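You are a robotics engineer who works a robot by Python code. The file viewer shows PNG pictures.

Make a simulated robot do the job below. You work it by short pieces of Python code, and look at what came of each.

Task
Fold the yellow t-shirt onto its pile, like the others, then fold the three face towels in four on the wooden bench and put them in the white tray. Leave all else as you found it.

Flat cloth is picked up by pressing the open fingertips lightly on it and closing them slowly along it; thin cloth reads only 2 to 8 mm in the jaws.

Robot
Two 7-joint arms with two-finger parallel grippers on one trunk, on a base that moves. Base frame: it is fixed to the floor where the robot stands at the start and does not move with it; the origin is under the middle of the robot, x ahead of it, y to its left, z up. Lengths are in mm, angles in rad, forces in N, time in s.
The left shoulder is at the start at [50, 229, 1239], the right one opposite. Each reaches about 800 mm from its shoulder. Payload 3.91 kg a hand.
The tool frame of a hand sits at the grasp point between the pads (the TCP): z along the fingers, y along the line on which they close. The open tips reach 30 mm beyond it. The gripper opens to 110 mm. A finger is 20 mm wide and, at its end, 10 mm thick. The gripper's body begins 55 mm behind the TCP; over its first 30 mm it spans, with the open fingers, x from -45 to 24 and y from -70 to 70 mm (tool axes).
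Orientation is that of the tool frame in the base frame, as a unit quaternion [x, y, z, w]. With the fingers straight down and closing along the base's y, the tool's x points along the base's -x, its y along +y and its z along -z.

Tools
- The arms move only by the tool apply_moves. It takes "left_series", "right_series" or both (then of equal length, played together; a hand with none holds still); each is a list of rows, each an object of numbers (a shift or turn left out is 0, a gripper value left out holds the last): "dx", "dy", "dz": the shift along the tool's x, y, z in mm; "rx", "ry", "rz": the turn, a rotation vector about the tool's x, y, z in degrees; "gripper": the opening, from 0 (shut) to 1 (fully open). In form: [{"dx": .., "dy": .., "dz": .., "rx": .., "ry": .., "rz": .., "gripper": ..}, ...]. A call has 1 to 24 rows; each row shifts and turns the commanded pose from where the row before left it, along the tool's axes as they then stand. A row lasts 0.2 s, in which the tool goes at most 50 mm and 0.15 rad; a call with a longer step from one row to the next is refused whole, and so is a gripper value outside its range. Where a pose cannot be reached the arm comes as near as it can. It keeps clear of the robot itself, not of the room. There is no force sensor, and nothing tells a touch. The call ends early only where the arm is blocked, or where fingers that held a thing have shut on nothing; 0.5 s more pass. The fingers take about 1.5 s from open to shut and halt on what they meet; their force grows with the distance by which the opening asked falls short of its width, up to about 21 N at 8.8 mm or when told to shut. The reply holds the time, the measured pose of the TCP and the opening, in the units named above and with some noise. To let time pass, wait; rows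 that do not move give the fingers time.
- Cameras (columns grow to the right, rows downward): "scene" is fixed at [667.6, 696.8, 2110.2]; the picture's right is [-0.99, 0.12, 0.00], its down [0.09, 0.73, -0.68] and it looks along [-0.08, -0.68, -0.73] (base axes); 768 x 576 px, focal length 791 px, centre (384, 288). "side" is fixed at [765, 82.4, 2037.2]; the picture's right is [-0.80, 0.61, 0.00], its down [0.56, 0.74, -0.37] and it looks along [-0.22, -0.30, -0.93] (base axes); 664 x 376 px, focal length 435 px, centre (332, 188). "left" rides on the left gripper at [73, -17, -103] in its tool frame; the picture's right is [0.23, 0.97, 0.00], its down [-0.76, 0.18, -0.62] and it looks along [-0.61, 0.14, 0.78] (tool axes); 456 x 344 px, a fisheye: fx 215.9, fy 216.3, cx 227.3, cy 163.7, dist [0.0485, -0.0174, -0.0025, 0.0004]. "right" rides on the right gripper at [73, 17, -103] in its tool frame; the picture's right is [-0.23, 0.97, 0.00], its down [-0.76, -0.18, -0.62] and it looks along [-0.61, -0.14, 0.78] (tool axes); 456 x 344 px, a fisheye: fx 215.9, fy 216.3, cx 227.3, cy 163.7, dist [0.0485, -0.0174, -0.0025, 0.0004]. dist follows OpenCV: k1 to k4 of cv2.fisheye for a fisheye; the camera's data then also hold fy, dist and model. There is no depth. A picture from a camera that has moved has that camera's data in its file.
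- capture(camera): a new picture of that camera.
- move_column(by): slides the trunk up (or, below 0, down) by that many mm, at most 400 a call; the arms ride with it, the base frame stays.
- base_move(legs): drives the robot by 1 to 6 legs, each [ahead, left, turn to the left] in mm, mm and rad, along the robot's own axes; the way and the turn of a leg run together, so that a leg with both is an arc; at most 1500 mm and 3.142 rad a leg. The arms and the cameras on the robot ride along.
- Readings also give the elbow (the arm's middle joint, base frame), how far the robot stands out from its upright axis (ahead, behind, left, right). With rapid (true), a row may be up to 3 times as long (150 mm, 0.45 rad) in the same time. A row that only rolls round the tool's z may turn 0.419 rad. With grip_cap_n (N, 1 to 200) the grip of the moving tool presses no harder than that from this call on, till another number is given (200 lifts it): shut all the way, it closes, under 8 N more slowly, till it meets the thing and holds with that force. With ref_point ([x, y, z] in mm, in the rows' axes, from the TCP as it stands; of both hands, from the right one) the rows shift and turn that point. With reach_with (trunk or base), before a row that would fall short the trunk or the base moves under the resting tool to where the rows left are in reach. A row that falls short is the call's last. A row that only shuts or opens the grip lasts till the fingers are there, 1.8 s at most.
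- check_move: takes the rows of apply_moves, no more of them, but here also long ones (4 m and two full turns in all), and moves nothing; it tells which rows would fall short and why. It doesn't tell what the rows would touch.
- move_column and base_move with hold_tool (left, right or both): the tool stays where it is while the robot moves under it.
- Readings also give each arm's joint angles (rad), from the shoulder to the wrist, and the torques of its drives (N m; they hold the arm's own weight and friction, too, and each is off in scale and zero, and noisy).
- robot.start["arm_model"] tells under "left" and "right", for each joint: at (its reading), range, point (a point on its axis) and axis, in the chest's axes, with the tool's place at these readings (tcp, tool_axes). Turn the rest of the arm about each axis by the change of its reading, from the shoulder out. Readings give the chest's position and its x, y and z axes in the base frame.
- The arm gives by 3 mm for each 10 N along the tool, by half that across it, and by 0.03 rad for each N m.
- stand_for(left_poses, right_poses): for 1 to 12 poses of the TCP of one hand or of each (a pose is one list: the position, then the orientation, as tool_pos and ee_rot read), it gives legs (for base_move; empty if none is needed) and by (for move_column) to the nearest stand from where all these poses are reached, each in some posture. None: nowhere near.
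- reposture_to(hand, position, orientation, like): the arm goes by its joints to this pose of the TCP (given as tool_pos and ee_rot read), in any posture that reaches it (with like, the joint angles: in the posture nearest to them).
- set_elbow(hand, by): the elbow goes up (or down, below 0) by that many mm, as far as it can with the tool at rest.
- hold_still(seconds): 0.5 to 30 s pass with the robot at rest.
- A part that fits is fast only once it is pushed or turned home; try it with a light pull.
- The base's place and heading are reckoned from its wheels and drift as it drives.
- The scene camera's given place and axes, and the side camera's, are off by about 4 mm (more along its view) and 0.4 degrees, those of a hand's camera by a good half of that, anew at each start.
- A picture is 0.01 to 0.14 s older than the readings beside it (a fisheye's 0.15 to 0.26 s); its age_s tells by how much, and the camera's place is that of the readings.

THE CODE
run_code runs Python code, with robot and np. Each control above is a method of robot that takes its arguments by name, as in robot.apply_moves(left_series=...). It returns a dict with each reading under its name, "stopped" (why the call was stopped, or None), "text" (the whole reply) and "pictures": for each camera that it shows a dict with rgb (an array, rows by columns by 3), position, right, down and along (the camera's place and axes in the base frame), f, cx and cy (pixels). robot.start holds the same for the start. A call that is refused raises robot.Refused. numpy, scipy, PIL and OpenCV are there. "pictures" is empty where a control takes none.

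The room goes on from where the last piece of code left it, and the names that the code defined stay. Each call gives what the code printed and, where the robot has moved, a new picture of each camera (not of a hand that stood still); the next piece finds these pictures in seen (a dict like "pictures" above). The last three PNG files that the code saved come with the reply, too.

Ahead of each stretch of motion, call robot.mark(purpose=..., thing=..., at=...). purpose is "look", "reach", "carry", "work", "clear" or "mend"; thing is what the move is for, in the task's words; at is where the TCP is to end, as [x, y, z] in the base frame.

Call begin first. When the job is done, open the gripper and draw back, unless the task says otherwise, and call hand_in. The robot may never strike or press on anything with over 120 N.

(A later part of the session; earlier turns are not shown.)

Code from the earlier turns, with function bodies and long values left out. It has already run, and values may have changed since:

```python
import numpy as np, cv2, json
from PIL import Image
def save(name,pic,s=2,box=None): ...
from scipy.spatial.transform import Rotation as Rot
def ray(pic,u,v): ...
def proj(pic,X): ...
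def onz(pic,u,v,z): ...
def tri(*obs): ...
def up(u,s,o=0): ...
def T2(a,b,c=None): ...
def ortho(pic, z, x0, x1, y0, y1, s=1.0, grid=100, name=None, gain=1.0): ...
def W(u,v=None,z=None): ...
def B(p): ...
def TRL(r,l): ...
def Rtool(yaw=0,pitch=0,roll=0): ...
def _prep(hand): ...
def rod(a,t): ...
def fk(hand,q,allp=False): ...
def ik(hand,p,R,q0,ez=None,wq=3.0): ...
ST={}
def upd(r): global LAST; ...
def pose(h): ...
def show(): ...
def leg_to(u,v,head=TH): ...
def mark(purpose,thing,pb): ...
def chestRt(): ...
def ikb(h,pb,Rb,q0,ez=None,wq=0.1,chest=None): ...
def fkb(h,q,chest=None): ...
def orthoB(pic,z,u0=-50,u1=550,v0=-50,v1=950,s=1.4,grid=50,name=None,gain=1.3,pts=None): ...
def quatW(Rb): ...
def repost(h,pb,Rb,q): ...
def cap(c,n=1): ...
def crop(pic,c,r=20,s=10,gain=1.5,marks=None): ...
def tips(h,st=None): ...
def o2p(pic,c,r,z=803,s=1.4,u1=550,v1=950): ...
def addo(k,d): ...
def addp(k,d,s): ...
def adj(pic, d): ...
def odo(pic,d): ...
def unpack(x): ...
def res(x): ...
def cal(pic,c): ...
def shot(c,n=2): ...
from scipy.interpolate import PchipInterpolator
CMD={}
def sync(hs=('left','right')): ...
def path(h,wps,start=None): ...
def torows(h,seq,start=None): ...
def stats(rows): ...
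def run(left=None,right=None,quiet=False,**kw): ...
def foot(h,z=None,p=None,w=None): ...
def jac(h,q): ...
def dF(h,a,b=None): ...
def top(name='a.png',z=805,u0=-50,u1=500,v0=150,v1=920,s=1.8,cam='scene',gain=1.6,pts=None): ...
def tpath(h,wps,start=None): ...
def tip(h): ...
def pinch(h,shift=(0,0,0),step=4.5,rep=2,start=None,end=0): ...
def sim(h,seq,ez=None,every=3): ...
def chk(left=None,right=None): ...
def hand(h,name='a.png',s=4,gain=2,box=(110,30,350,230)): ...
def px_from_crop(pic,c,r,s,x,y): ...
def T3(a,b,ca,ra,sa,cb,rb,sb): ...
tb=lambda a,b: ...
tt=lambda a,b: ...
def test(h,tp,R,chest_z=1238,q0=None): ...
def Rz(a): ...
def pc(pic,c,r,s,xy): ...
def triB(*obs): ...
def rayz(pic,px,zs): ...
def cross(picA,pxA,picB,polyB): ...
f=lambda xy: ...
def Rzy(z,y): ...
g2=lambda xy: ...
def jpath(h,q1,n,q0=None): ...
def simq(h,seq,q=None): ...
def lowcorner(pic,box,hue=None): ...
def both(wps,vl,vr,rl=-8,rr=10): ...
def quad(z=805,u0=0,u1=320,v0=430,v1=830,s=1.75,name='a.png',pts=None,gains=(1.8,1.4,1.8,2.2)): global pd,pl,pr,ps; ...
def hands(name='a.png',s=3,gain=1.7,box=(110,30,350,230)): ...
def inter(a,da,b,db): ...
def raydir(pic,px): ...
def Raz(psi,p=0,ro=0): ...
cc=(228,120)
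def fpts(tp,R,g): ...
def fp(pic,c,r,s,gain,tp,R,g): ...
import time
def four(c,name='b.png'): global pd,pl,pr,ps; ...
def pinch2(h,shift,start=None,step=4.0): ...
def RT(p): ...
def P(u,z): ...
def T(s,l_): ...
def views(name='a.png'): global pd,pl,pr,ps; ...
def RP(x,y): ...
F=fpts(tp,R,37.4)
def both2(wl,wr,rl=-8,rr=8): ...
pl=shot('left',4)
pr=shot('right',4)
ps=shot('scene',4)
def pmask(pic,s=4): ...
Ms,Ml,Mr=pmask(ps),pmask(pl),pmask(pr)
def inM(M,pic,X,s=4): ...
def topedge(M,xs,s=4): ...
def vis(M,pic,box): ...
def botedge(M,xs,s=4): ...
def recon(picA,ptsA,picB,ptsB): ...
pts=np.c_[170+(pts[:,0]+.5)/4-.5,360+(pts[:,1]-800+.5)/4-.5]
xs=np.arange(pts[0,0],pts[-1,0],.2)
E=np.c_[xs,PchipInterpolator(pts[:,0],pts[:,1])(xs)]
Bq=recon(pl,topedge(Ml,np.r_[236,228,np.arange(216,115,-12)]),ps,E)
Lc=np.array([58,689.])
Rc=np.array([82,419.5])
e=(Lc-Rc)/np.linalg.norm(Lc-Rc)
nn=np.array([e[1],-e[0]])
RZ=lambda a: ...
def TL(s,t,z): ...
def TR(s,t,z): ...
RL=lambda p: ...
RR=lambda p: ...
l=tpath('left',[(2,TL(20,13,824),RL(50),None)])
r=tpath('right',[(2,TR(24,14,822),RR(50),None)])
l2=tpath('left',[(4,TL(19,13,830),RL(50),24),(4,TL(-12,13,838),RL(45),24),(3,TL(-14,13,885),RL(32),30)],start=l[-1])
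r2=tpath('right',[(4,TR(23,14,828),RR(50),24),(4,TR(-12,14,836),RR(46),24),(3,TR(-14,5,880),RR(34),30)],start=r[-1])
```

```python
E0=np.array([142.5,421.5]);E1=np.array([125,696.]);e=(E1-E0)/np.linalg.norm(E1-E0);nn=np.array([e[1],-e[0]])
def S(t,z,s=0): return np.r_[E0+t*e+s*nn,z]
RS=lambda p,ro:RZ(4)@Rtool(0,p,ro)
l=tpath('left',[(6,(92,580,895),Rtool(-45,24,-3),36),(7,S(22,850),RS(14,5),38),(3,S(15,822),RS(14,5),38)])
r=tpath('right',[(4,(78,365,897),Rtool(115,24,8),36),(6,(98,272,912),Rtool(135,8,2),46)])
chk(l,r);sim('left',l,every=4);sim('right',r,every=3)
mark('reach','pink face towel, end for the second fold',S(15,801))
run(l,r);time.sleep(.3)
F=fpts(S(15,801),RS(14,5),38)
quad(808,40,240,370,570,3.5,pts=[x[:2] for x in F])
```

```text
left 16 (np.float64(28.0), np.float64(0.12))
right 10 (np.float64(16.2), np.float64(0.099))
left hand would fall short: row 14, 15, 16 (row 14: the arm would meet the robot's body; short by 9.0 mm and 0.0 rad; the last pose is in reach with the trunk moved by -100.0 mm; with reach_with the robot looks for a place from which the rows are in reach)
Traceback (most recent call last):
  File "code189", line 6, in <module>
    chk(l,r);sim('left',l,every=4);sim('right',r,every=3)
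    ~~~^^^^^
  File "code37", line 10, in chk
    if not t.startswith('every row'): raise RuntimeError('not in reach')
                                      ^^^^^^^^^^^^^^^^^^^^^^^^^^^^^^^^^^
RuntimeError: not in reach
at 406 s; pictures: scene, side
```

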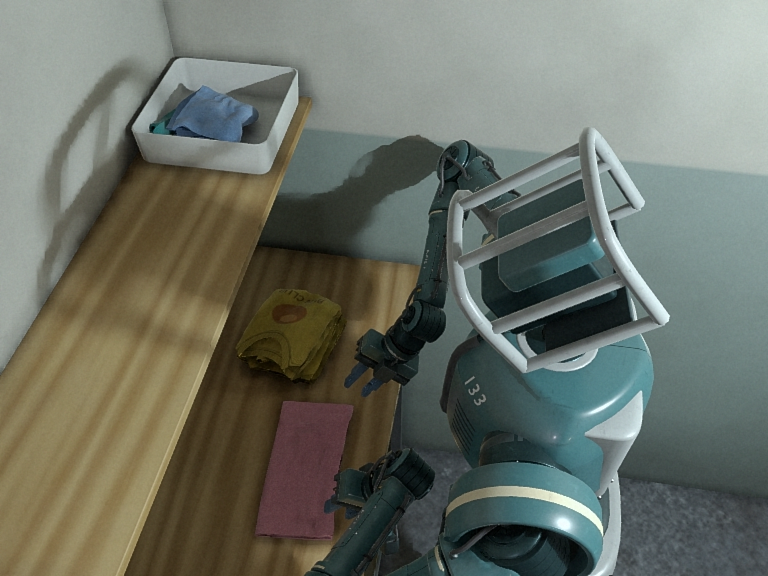

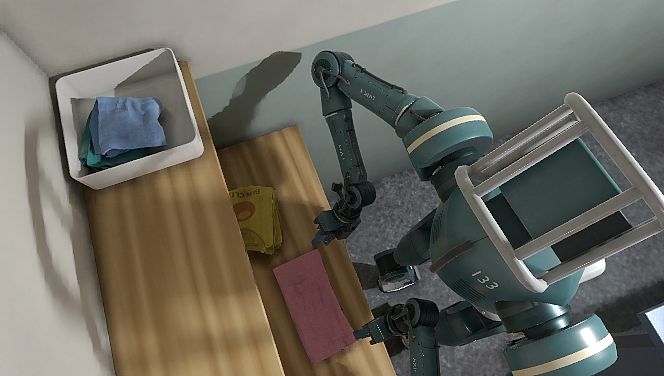

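```python
def test(l=None,r=None):
    try: chk(l,r);return True
    except RuntimeError: return False
for p,ro,pv,az in[(14,5,200,4),(8,5,272,4),(4,5,272,4),(8,3,272,4),(14,2,272,4),(10,4,272,0)]:
    R_=RZ(az)@Rtool(0,p,ro)
    l=tpath('left',[(6,(92,580,895),Rtool(-45,24,-3),36),(7,S(22,850),R_,38),(3,S(15,822),R_,38),(3,S(15,801),R_,38)])
    r=tpath('right',[(4,(78,365,897),Rtool(115,24,8),36),(6,(98,pv,912),Rtool(135,8,2),46)])
    print('---',p,ro,pv,az);test(l,r);sim('left',l,every=40)
```

```text
--- 14 5 200 4
left 19 (np.float64(28.0), np.float64(0.12))
right 10 (np.float64(33.9), np.float64(0.099))
left hand would fall short: row 14, 15, 16, 17, 18, 19 (row 14: the arm would meet the robot's body; short by 10.0 mm and 0.0 rad; the last pose is in reach with the trunk moved by -100.0 mm; with reach_with the robot looks for a place from which the rows are in reach)
left 18 [ 0.94 -0.38 -1.57  0.93  0.7  -1.45  1.45] 11.8 elb [   8.  715. 1073.] wr [  86.  430. 1016.]
--- 8 5 272 4
left 19 (np.float64(28.1), np.float64(0.125))
right 10 (np.float64(16.2), np.float64(0.099))
left hand would fall short: row 14, 15, 16, 17, 18, 19 (row 14: joint 2 at its end (1 is at the shoulder); short by 10.0 mm and 0.0 rad; the last pose is in reach with the trunk moved by -100.0 mm; with reach_with the robot looks for a place from which the rows are in reach)
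left 18 [ 0.98 -0.38 -1.57  0.88  0.84 -1.43  1.4 ] 15.0 elb [  15.  715. 1083.] wr [ 106.  435. 1021.]
--- 4 5 272 4
left 19 (np.float64(28.3), np.float64(0.129))
right 10 (np.float64(16.2), np.float64(0.099))
left hand would fall short: row 13, 14, 15, 16, 17, 18, 19 (row 13: joint 2 at its end (1 is at the shoulder); short by 5.0 mm and 0.052 rad; the last pose is in reach with the trunk moved by -150.0 mm; with reach_with the robot looks for a place from which the rows are in reach)
left 18 [ 1.   -0.38 -1.57  0.85  0.94 -1.42  1.36] 17.6 elb [  18.  715. 1088.] wr [ 119.  439. 1024.]
--- 8 3 272 4
left 19 (np.float64(28.0), np.float64(0.125))
right 10 (np.float64(16.2), np.float64(0.099))
left hand would fall short: row 15, 16, 17, 18, 19 (row 15: the arm would meet the robot's body; short by 10.0 mm and 0.0 rad; the last pose is in reach with the trunk moved by -50.0 mm; with reach_with the robot looks for a place from which the rows are in reach)
left 18 [ 0.98 -0.38 -1.57  0.88  0.85 -1.4   1.4 ] 9.8 elb [  15.  715. 1083.] wr [ 108.  436. 1021.]
--- 14 2 272 4
left 19 (np.float64(27.8), np.float64(0.121))
right 10 (np.float64(16.2), np.float64(0.099))
left hand would fall short: row 17, 18, 19 (row 17: the arm would meet the robot's body; short by 7.0 mm and 0.0 rad; the last pose is in reach with the trunk moved by -50.0 mm; with reach_with the robot looks for a place from which the rows are in reach)
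left 18 [ 0.94 -0.38 -1.57  0.92  0.7  -1.41  1.46] 4.0 elb [   8.  715. 1073.] wr [  88.  431. 1015.]
--- 10 4 272 0
left 19 (np.float64(27.9), np.float64(0.114))
right 10 (np.float64(16.2), np.float64(0.099))
left hand would fall short: row 15, 16, 17, 18, 19 (row 15: the arm would meet the robot's body; short by 9.0 mm and 0.0 rad; the last pose is in reach with the trunk moved by -50.0 mm; with reach_with the robot looks for a place from which the rows are in reach)
left 18 [ 0.96 -0.38 -1.57  0.9   0.79 -1.41  1.35] 9.2 elb [  12.  715. 1079.] wr [ 100.  434. 1019.]
at 406 s; pictures: scene, side
```

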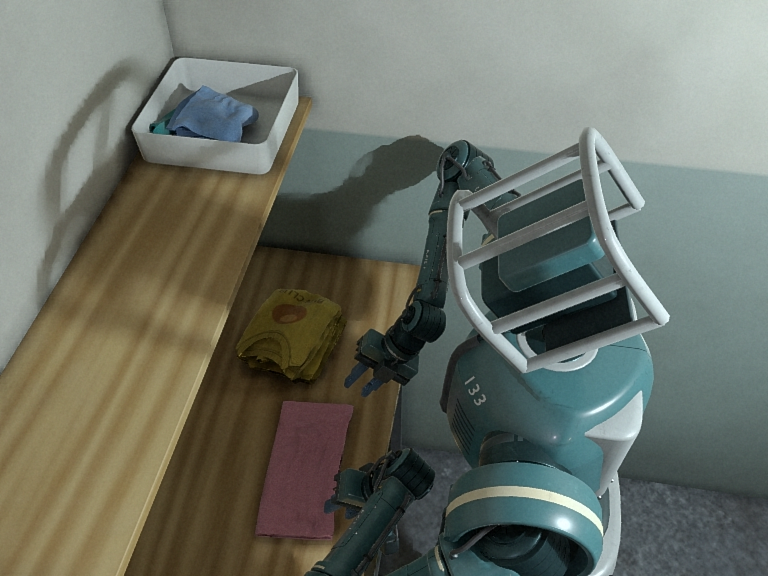

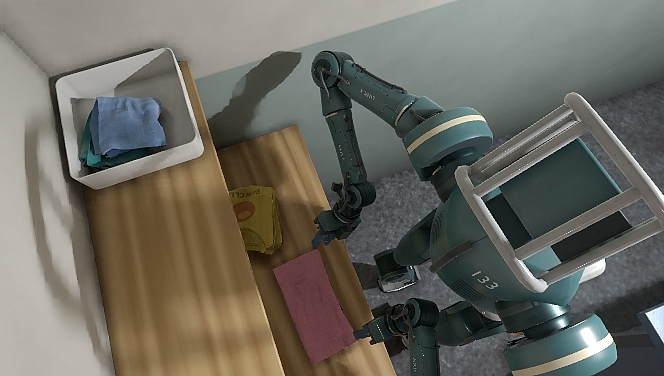

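```python
def simd(h,seq,d,every=3):
    q=np.array(ST[h+'_joint angles'])
    pre=[[CMD[h][0]+[0,0,d*k/5],CMD[h][1],0] for k in range(1,6)]
    for i,(p,R,g) in enumerate(pre+[[p+[0,0,d],R,g] for p,R,g in seq]):
        q,e_,er=ikb(h,p,R,q,wq=1.0)
        if i%every==every-1 or i==len(seq)+4: print(h,i-5,q.round(2),round(e_,1),'elb',(fkb(h,q)[2][3]-[0,0,d]).round(),'wr',(fkb(h,q)[2][5]-[0,0,d]).round())
R_=RZ(2)@Rtool(0,16,4.5)
l=tpath('left',[(6,(92,580,895),Rtool(-45,24,-3),36),(7,S(24,850),R_,42),(3,S(17,822),R_,42),(3,S(17,801),R_,42)])
r=tpath('right',[(4,(78,365,897),Rtool(115,24,8),36),(6,(98,275,912),Rtool(135,8,2),46)])
simd('left',l,100,4);simd('right',r,100,2);print();simd('right',r,0,3)
```

```text
left -2 [ 1.22  0.44 -1.73  2.49  0.58 -1.82  0.52] 0.1 elb [  52.  964. 1037.] wr [ -73.  691. 1050.]
left 2 [ 1.24  0.29 -1.53  2.31  0.8  -1.88  0.77] 0.0 elb [  68.  919. 1041.] wr [ -35.  640. 1087.]
left 6 [ 1.17  0.07 -1.4   1.98  0.82 -1.9   1.04] 0.0 elb [  69.  851. 1020.] wr [  13.  565. 1096.]
left 10 [ 1.12 -0.26 -1.37  1.43  0.74 -1.85  1.29] 0.0 elb [  49.  750. 1015.] wr [  63.  456. 1075.]
left 14 [ 1.07 -0.38 -1.37  1.17  0.7  -1.77  1.43] 0.0 elb [  30.  715. 1009.] wr [  81.  421. 1042.]
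left 18 [ 1.04 -0.38 -1.43  1.12  0.69 -1.69  1.44] 0.0 elb [  26.  715. 1001.] wr [  81.  420. 1012.]
right -4 [ 0.97  1.23 -1.66  2.49  0.33 -1.1  -0.06] 16.4 elb [-117.  106. 1068.] wr [-38. 386. 991.]
right -2 [ 0.03  0.87 -0.41  2.49  0.54 -1.45 -0.71] 36.7 elb [-192.  159.  934.] wr [ -14.  383. 1026.]
right 0 [ 0.02  0.15  0.05  2.49  0.38 -1.99 -1.49] 36.8 elb [-193.  342.  834.] wr [   1.  366. 1063.]
right 2 [ 0.07  0.48  0.06  2.49  0.69 -1.99 -1.4 ] 20.6 elb [-179.  246.  867.] wr [   4.  342. 1086.]
right 4 [ 0.08  0.66  0.1   2.49  0.88 -1.99 -1.44] 0.8 elb [-178.  199.  898.] wr [   2.  324. 1103.]
right 6 [ 0.14  0.81  0.09  2.39  1.04 -1.99 -1.55] 0.0 elb [-168.  166.  931.] wr [  28.  299. 1117.]
right 8 [ 0.21  0.93  0.05  2.27  1.14 -1.99 -1.68] 0.0 elb [-159.  142.  963.] wr [  54.  278. 1126.]
right 9 [ 0.25  0.98  0.    2.21  1.18 -1.99 -1.76] 0.0 elb [-155.  133.  978.] wr [  67.  267. 1130.]

right -3 [ 1.25  1.15 -2.12  2.46  0.13 -1.06  0.18] 0.0 elb [ -85.  115. 1184.] wr [ -53.  387. 1061.]
right 0 [ 1.33  1.21 -2.14  2.45  0.24 -1.    0.01] 0.0 elb [ -97.  107. 1199.] wr [ -43.  374. 1071.]
right 3 [ 1.54  1.34 -2.19  2.41  0.62 -0.91 -0.57] 0.0 elb [-130.   93. 1225.] wr [ -11.  337. 1096.]
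right 6 [ 1.68  1.41 -2.18  2.29  1.03 -0.95 -1.13] 0.0 elb [-150.   87. 1235.] wr [  28.  299. 1117.]
right 9 [ 1.75  1.4  -2.16  2.14  1.28 -1.08 -1.55] 0.0 elb [-147.   88. 1241.] wr [  67.  267. 1130.]
at 406 s; pictures: none, as the robot has not moved
```

```python
R2=RZ(3)@Rtool(0,16,5)
l=tpath('left',[(6,(92,575,915),Rtool(-45,24,-3),36),(7,S(16,925),R2,40)])
r=tpath('right',[(4,(82,360,950),Rtool(98,24,8),36),(5,(95,300,1010),Rtool(102,12,6),46)])
chk(l,r);sim('left',l,every=4);sim('right',r,every=3)
mark('reach','pink face towel, end for the second fold',S(16,801))
if run(l,r):
    res=upd(robot.move_column(by=-100));print(res['stopped']);sync()
    print(tip('left'),tip('right'),B(ST['chest position']),B(ST['right_elbow']).round(),ST['left_joint angles'])
F=fpts(S(16,801),R2,40)
quad(808,40,240,370,570,3.5,pts=[x[:2] for x in F])
```

```text
left 13 (np.float64(22.7), np.float64(0.116))
right 9 (np.float64(26.8), np.float64(0.045))
every row is in reach
left 3 [ 1.03  0.27 -1.62  2.13  0.55 -1.75  0.78] 0.0 elb [  42.  913. 1081.] wr [ -23.  620. 1104.]
left 7 [ 0.97  0.01 -1.45  1.8   0.6  -1.83  1.05] 0.0 elb [  39.  832. 1066.] wr [  23.  537. 1123.]
left 11 [ 0.97 -0.32 -1.32  1.3   0.56 -1.83  1.31] 0.0 elb [  22.  732. 1081.] wr [  69.  440. 1134.]
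left 12 [ 1.22 -0.38 -1.56  1.13  0.94 -1.65  1.54] 0.4 elb [  46.  715. 1144.] wr [  82.  417. 1136.]
right 2 [ 1.49  1.39 -2.02  2.49  0.7  -0.99 -0.3 ] 0.7 elb [-145.   89. 1225.] wr [ -18.  344. 1129.]
right 5 [ 1.66  1.5  -1.9   2.42  1.17 -1.11 -0.72] 0.0 elb [-177.   83. 1236.] wr [  15.  307. 1183.]
right 8 [ 1.75  1.51 -1.82  2.29  1.46 -1.29 -0.98] 0.0 elb [-179.   82. 1241.] wr [  49.  278. 1224.]
left at [134.  434.9 952.8] err [ 0.7  0.4 -0.9] rot [-0.005 -0.     0.003] open 38.9 elb [  43.  715. 1137.] q [ 1.2  -0.38 -1.52  1.13  0.9  -1.66  1.53] tq [11.08, -4.25, 5.39, 2.45, -0.33, 0.06, 0.08]
right at [  89.5  298.6 1039.2] err [0.7 1.7 0. ] rot [ 0.001 -0.007 -0.001] open 44.2 elb [-177.   82. 1242.] q [ 1.79  1.51 -1.85  2.29  1.46 -1.29 -0.97] tq [5.85, -1.32, 4.75, 0.29, 0.01, 0.28, 0.0]
t 409.9 chest [-268.  619. 1238.]
None
[142.4 437.6 824.7] [ 95.7 301.9 910.2] [-267.739  619.349 1139.   ] [-177.   82. 1143.] [1.192, -0.379, -1.52, 1.136, 0.89, -1.663, 1.525]
at 412 s; pictures: scene, right, left, side, a.png
```

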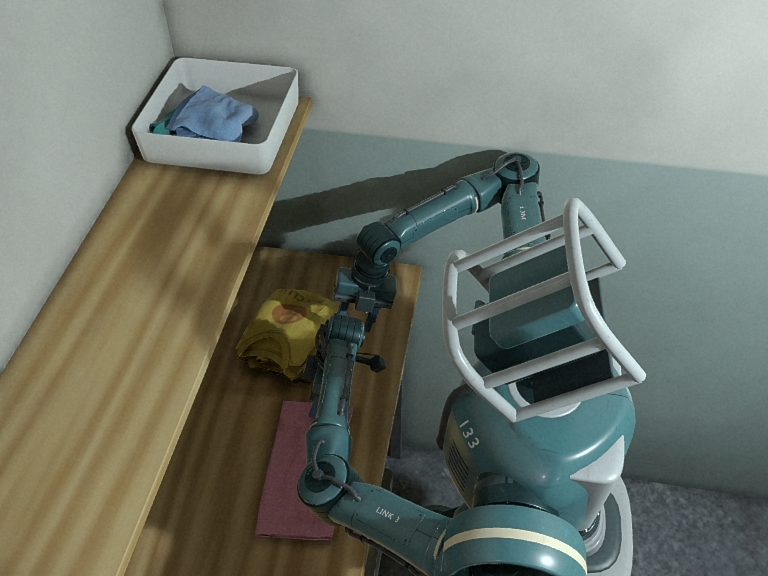

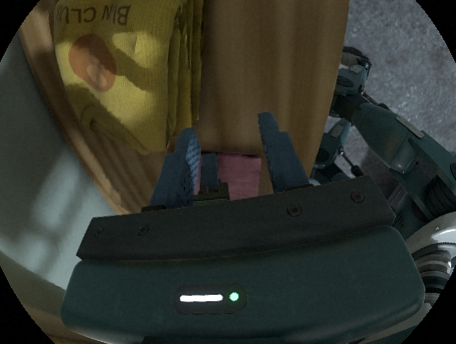

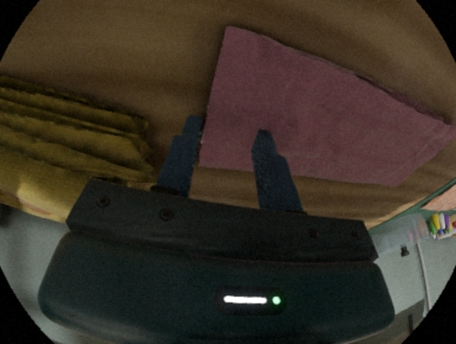

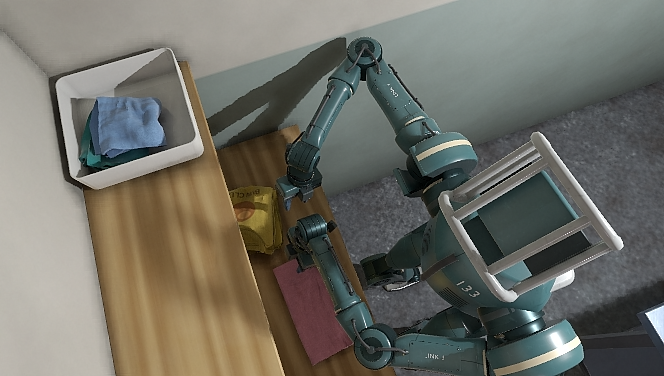

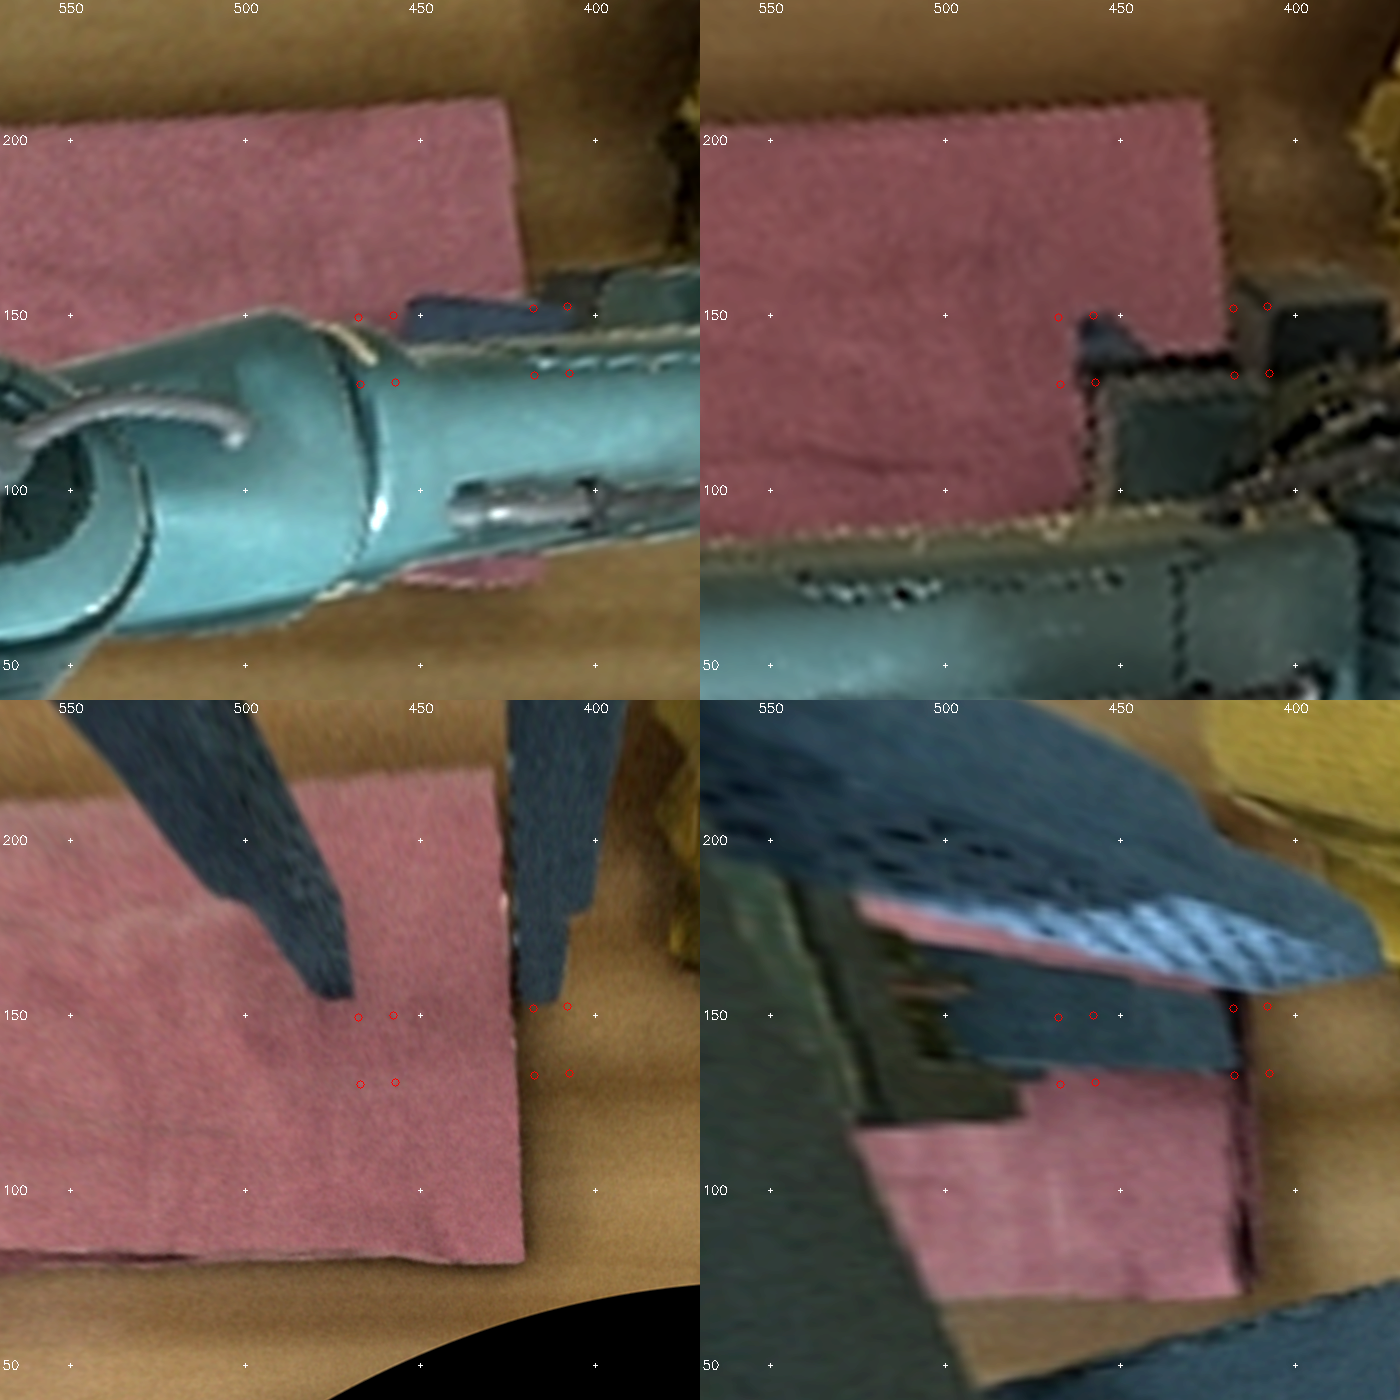

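```python
A0=dict(ST)
l=tpath('left',[(2,S(16,812),R2,40),(2,S(16,802),R2,40)])
chk(left=l);run(left=l);print(dF('left',A0),tip('left'))
pl=shot('left',3);Image.fromarray(crop(pl,cc,80,5,2.6)).save('a.png')
```

```text
left 4 (np.float64(6.7), np.float64(0.003))
every row is in reach
left at [133.1 434.1 833.5] err [-0.2 -0.4  2.8] rot [ 0.004 -0.003  0.   ] open 39.1 elb [  38.  712. 1028.] q [ 1.16 -0.39 -1.55  1.09  0.87 -1.63  1.52] tq [8.34, -4.2, 3.08, 1.49, 0.35, 0.24, 0.08]
t 412.8 chest [-268.  620. 1139.]
[1.3 1.  6.9] [141.3 437.2 804.8]
at 413 s; pictures: scene, left, side, a.png
```

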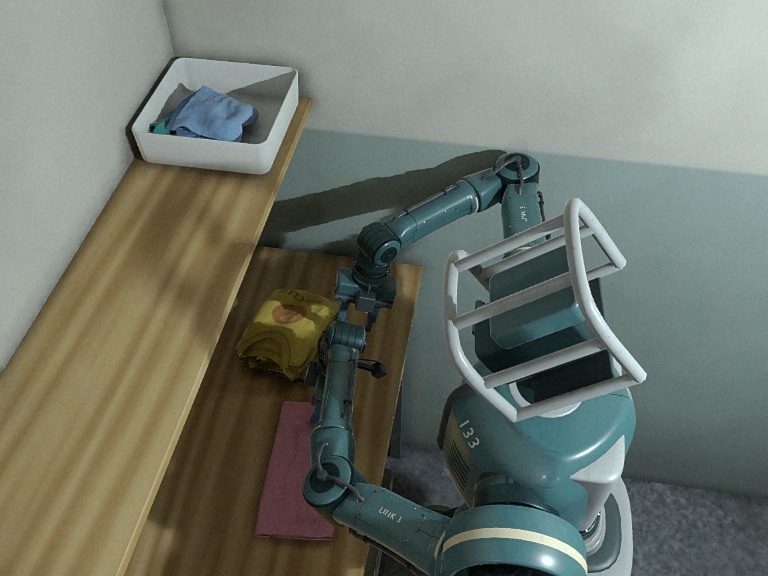

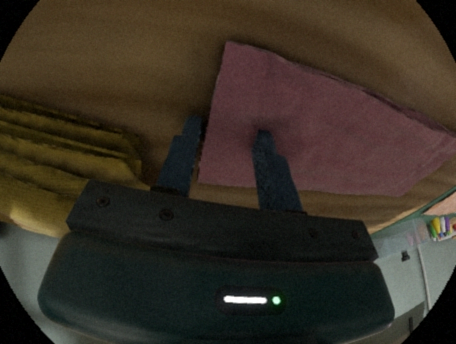

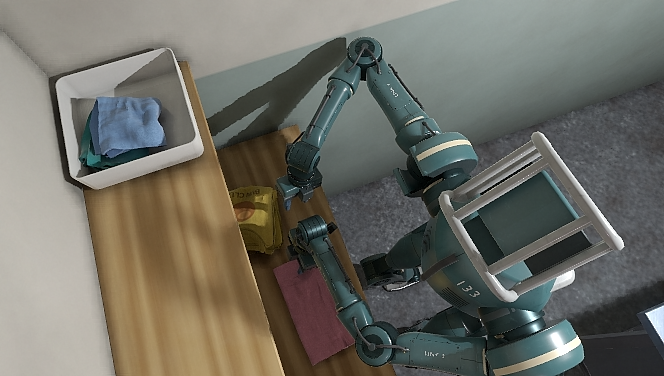

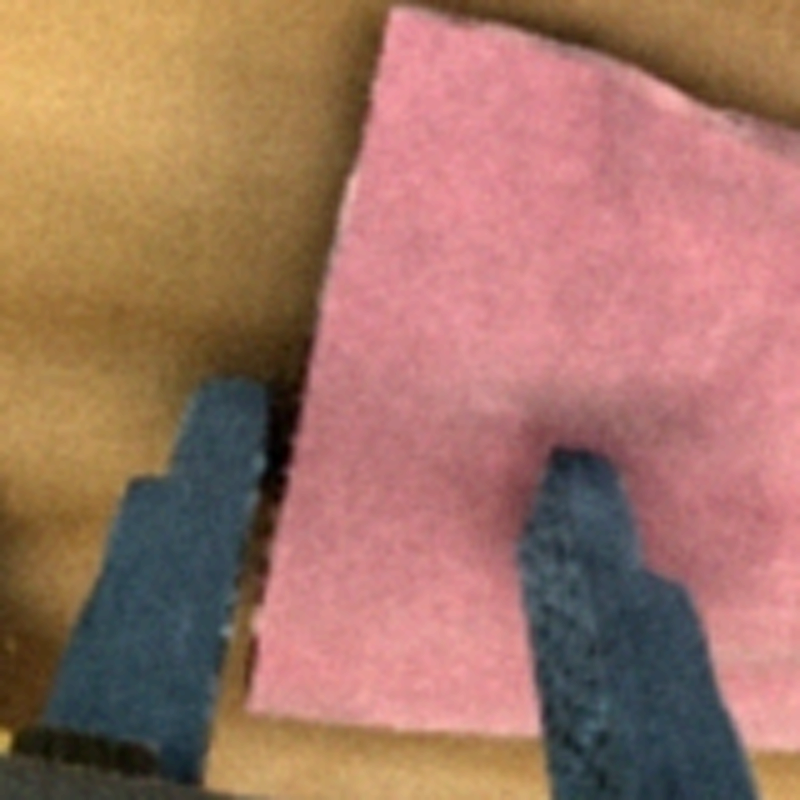

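```python
l=pinch2('left',np.r_[10*e,0.3],step=4.0)
ok=run(left=l)
pl=shot('left',3);Image.fromarray(crop(pl,cc,80,5,2.6)).save('a.png')
if ok and ST['left_opening']>3:
    mark('work','pink face towel, second fold',S(250,826))
    l=tpath('left',[(4,S(45,872),RS(13,-6),0)]);chk(left=l);run(left=l)
    four(S(60,840))
```

```text
left at [132.4 443.3 834.6] err [-0.3 -1.2  3.6] rot [ 0.001 -0.005 -0.006] open 9.4 elb [  42.  723. 1026.] q [ 1.16 -0.35 -1.55  1.16  0.86 -1.65  1.53] tq [8.32, -2.25, 3.16, 1.08, 0.05, 0.04, 0.05]
t 415.0 chest [-268.  619. 1139.]
left 4 (np.float64(18.6), np.float64(0.05))
every row is in reach
left at [133.1 469.3 901.3] err [0.4 0.3 0.2] rot [ 0.007 -0.002  0.002] open 7.2 elb [  66.  779. 1035.] q [ 1.21 -0.16 -1.38  1.47  0.95 -1.68  1.6 ] tq [12.01, -3.87, 6.15, 2.13, -0.18, 0.13, 0.06]
t 416.2 chest [-268.  619. 1139.]
at 416 s; pictures: scene, left, side, a.png, b.png
```

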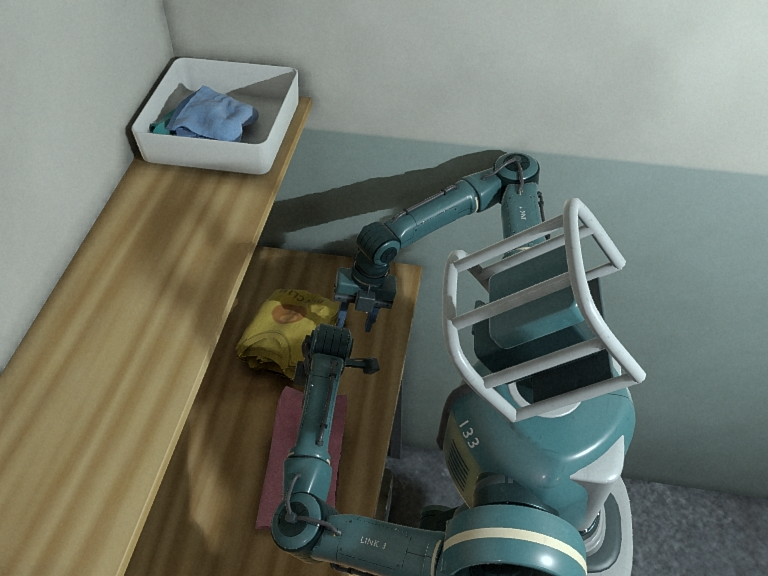

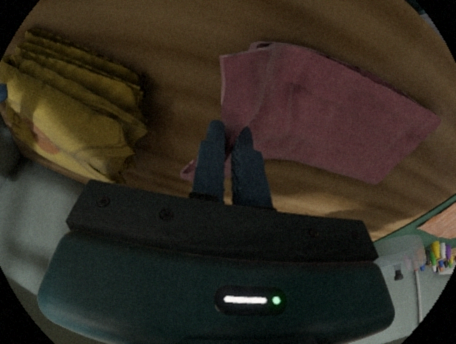

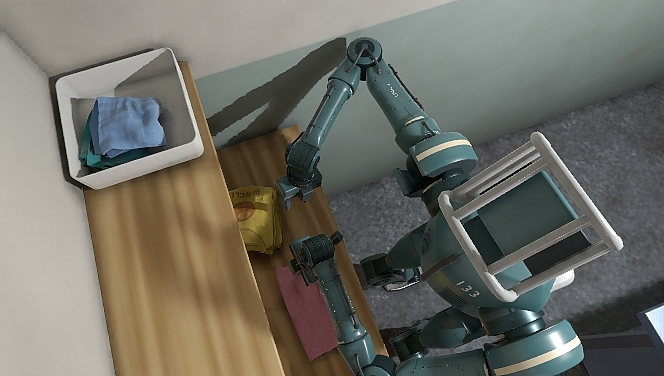

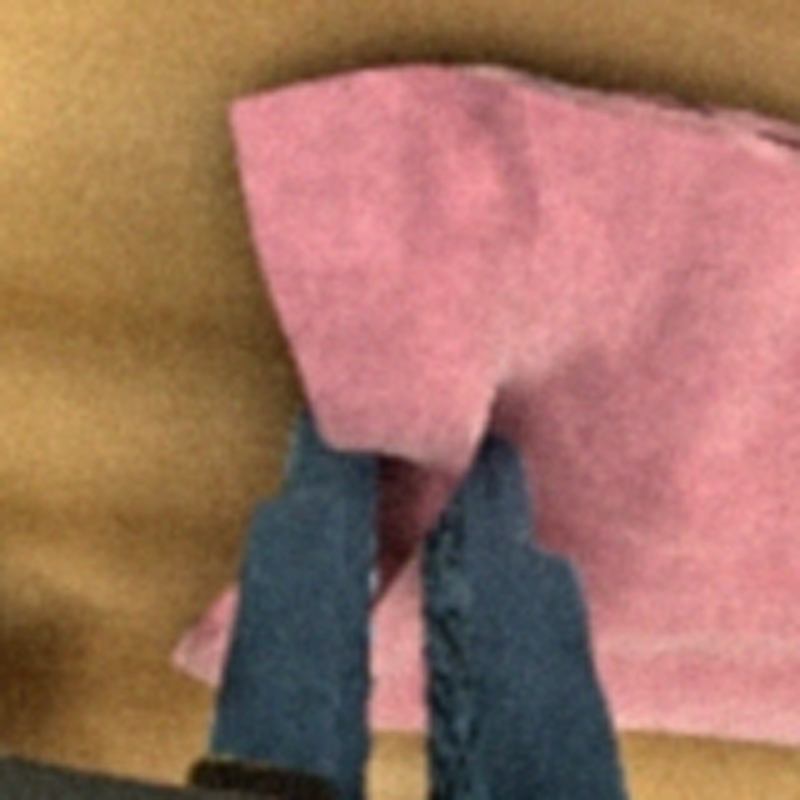

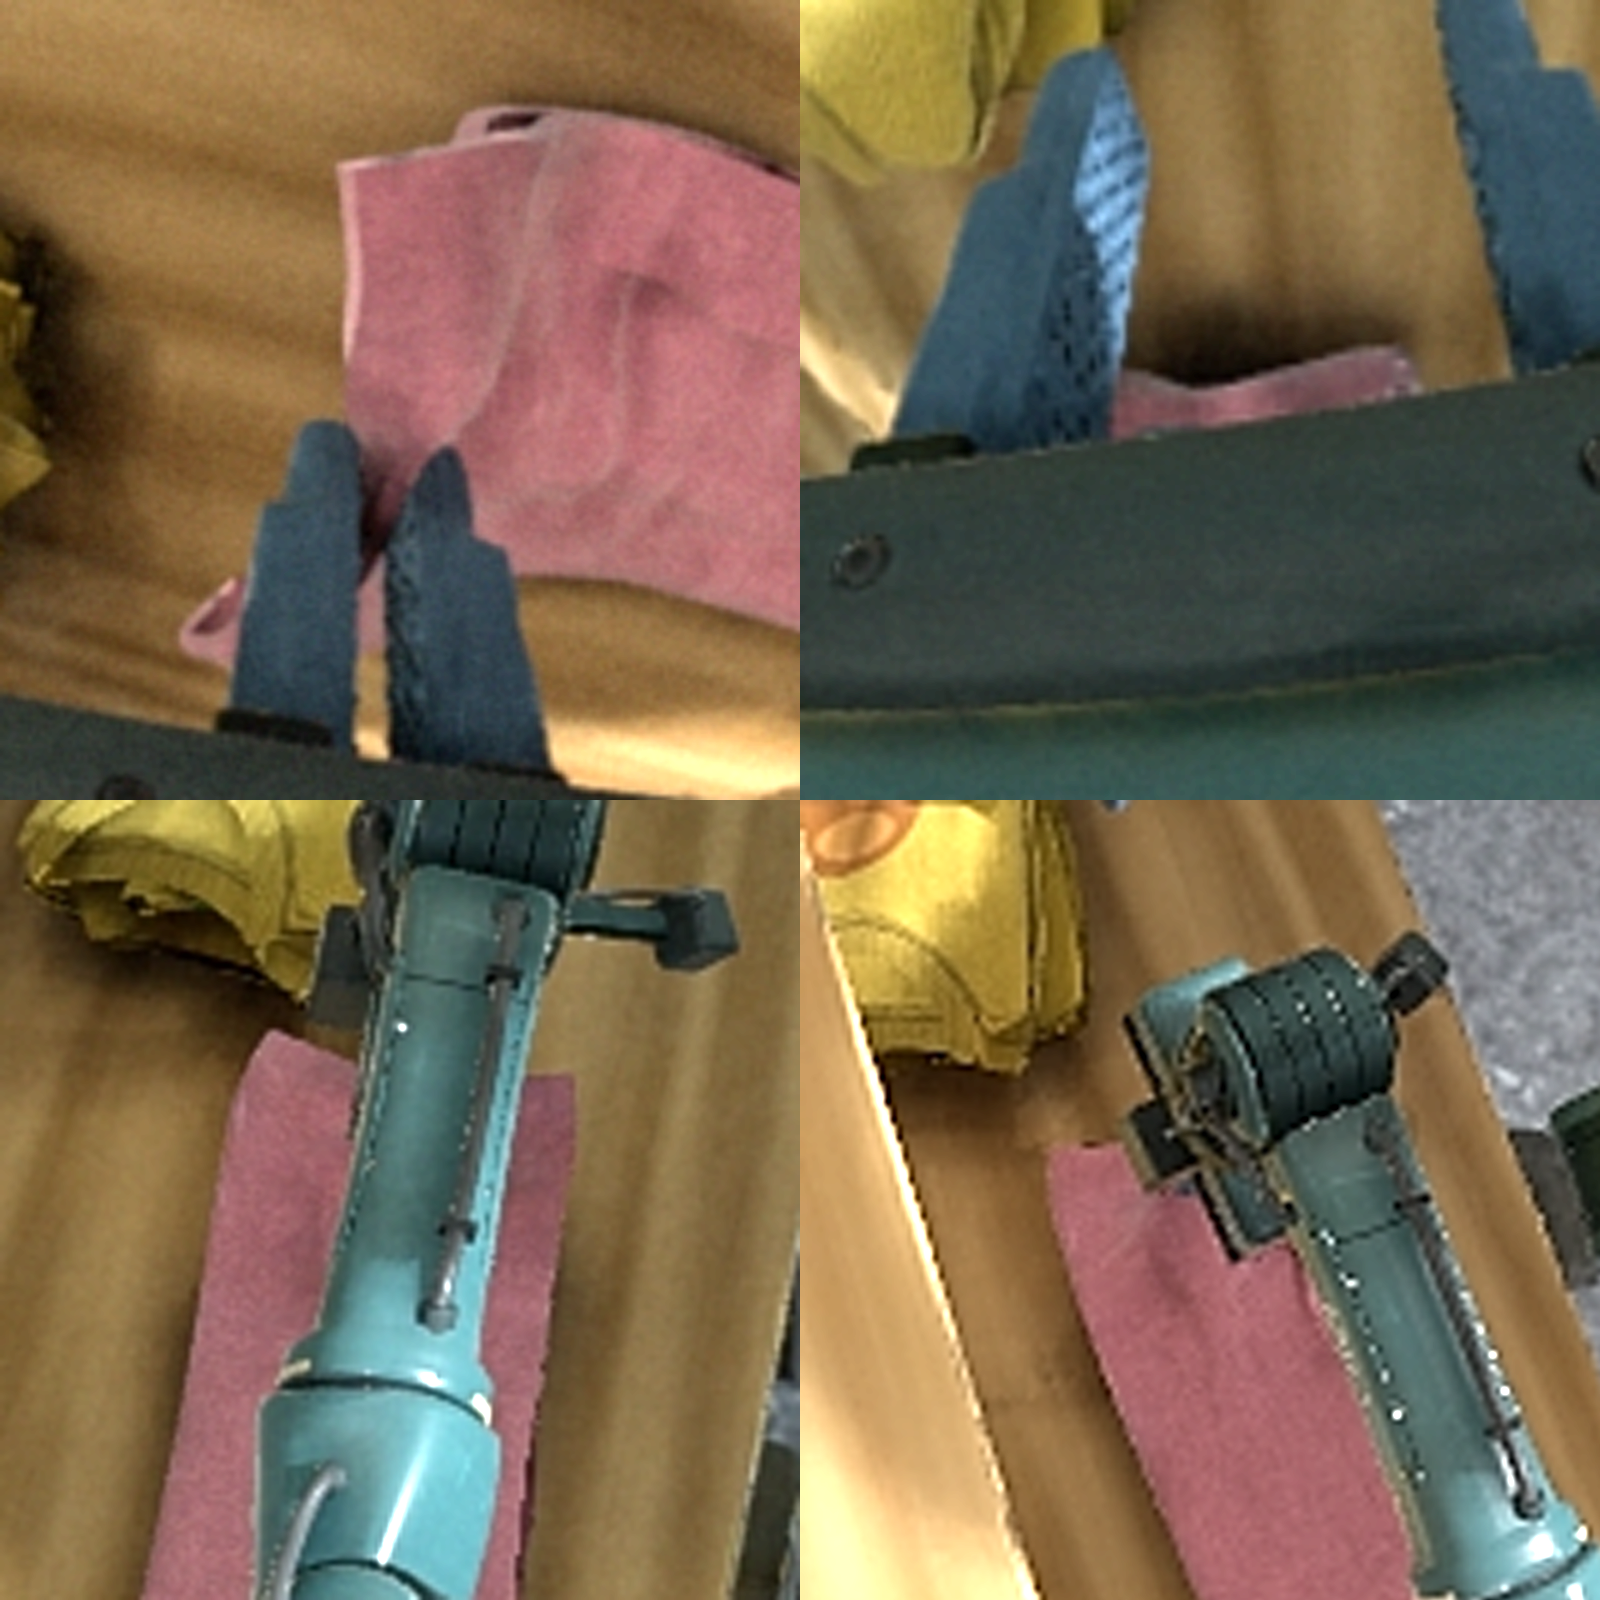

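```python
pl=shot('left',8);pr=shot('right',8)
Image.fromarray(np.hstack([crop(pl,(255,75),50,9,2.6),crop(pr,(235,165),50,9,2.8)])).save('a.png')
Image.fromarray(np.hstack([crop(pl,(210,155),45,10,2.6),orthoB(pl,806,30,255,400,700,4,gain=2.4)])).save('b.png')
```

```text
at 416 s; pictures: a.png
```

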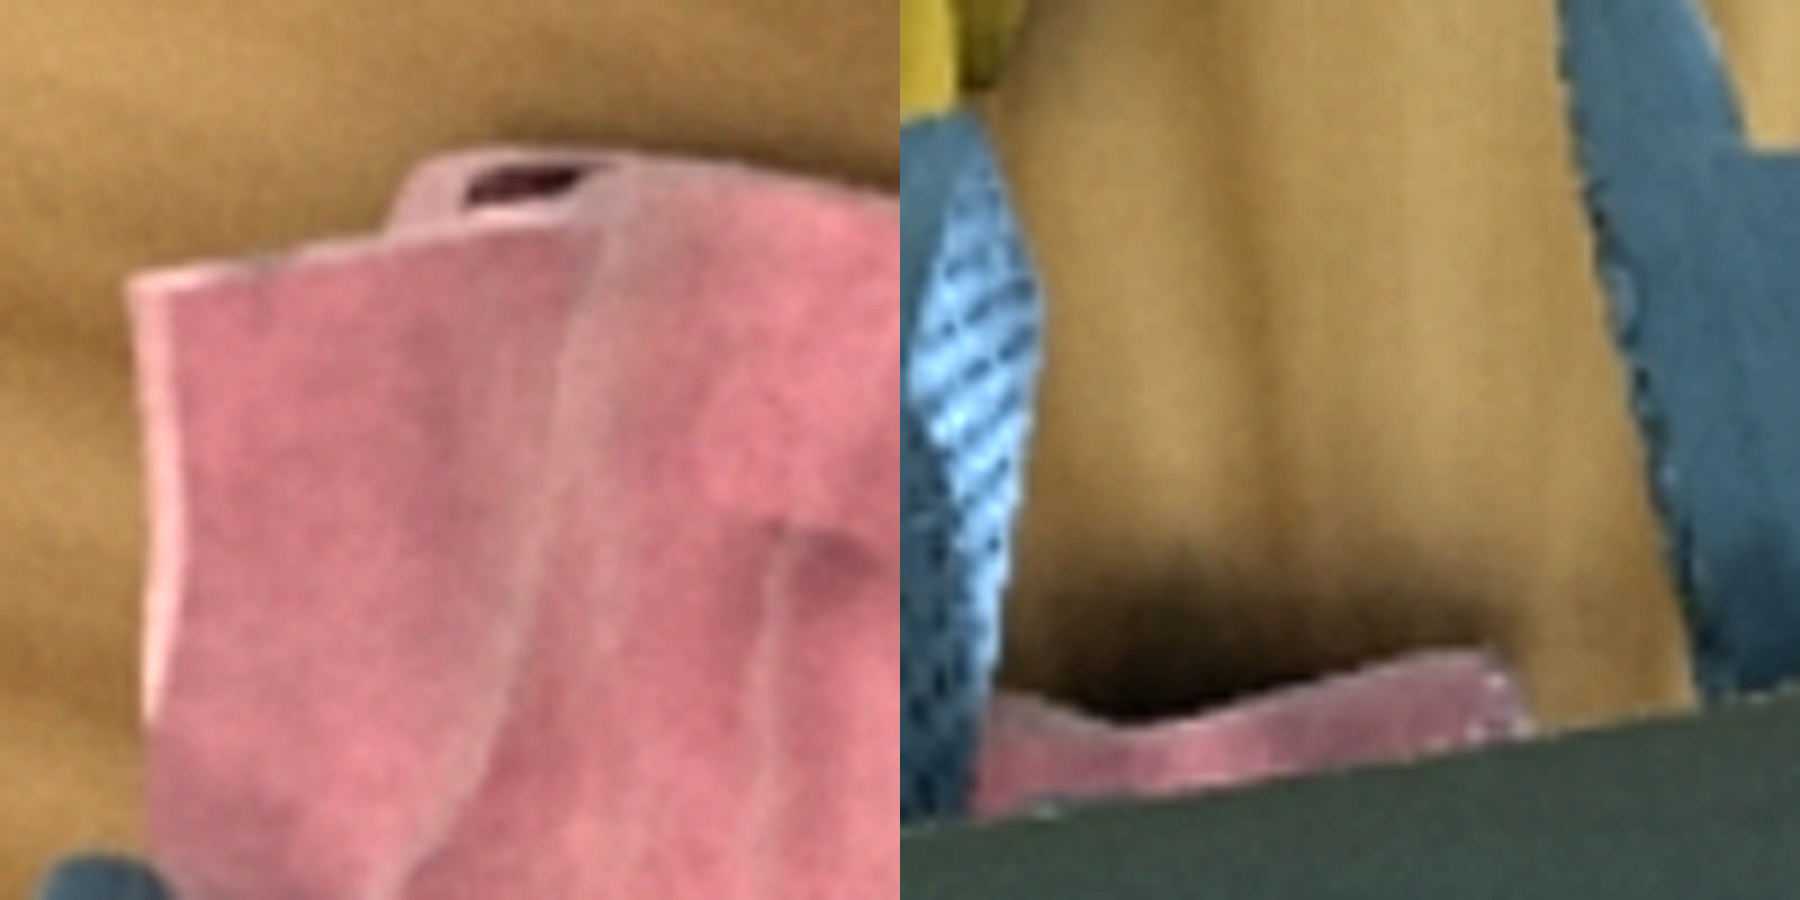

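```python
quad(808,20,260,380,750,2.0,name='c.png')
print(triB(pc(pl,(255,75),50,9,(130,280)),pc(ps,proj(ps,W(S(60,840))),80,5,(572,276))))
print(triB(pc(pl,(255,75),50,9,(420,165)),pc(pr,(235,165),50,9,(590,645))))
print(rayz(pr,px_from_crop(pr,(235,165),50,9,230,725),(803,820,840)))
```

```text
(array([ 79.7, 449.9, 895.4]), [2.0, 2.0])
(array([ 87.3, 463.3, 824.9]), [6.5, 6.5])
[[155.0, 526.0, 803.0], [148.0, 503.0, 820.0], [140.0, 475.0, 840.0]]
at 416 s; pictures: c.png
```

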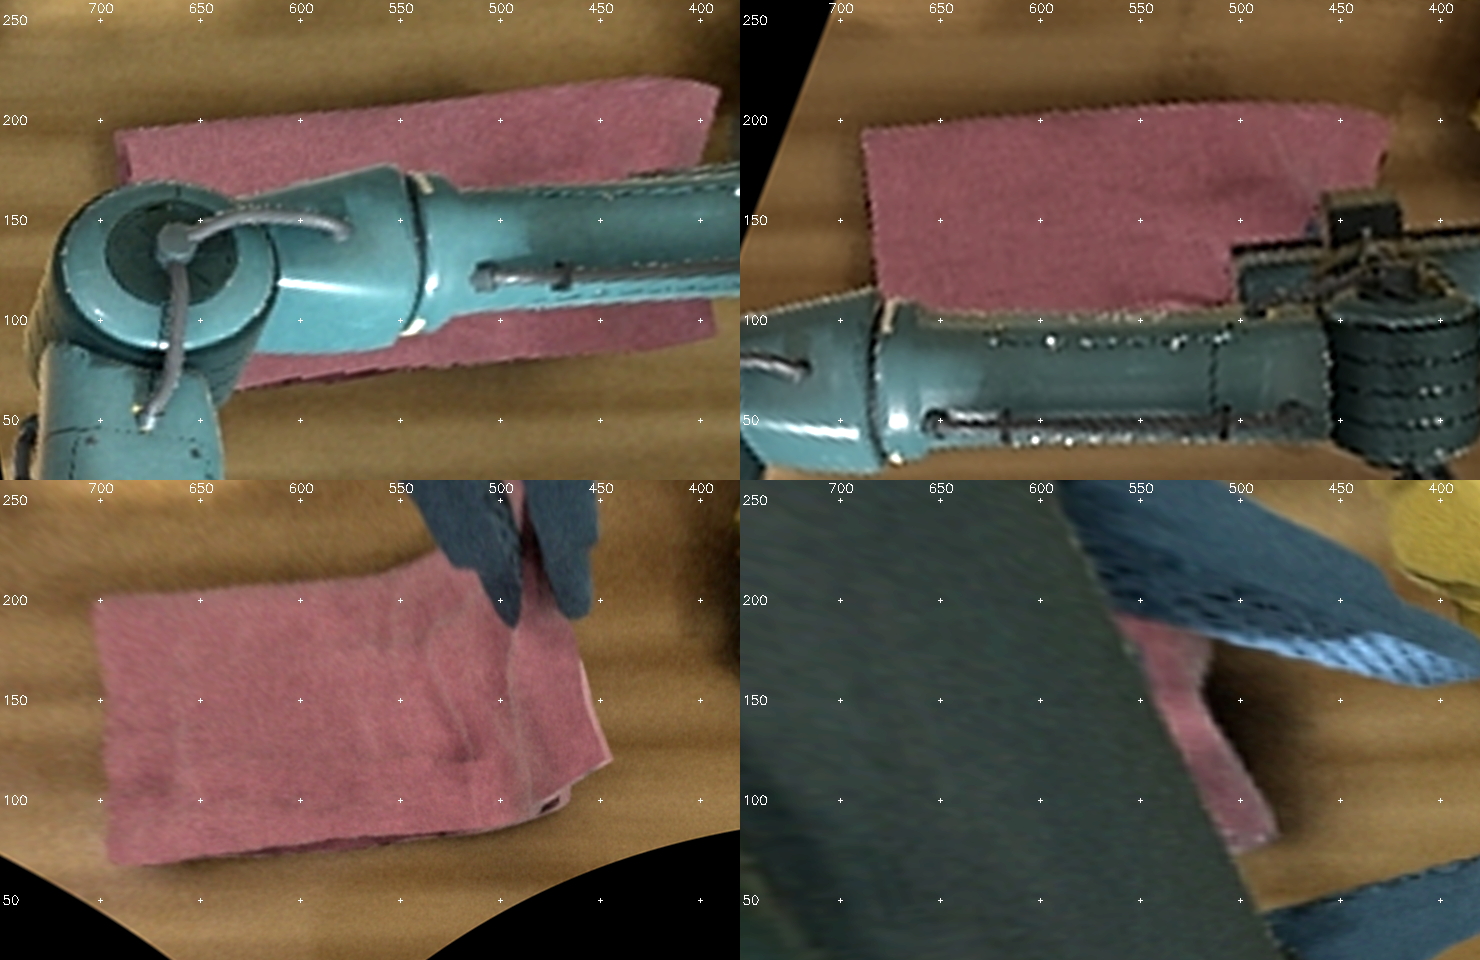

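```python
l=tpath('left',[(3,S(88,902),RS(11,-22),0),(3,S(150,903),RS(9,-40),0)]);chk(left=l);run(left=l)
four(S(140,840))
```

```text
left 6 (np.float64(25.5), np.float64(0.105))
every row is in reach
left at [127.  590.1 925.1] err [ 0.   0.2 -0.6] rot [ 0.002 -0.001  0.   ] open 6.7 elb [  9. 981. 972.] q [ 0.9   0.5  -1.09  2.08  1.03 -1.22  1.48] tq [11.19, -0.97, 5.4, 2.82, -0.05, 0.65, 0.1]
t 418.1 chest [-268.  619. 1139.]
at 418 s; pictures: scene, left, side, b.png
```

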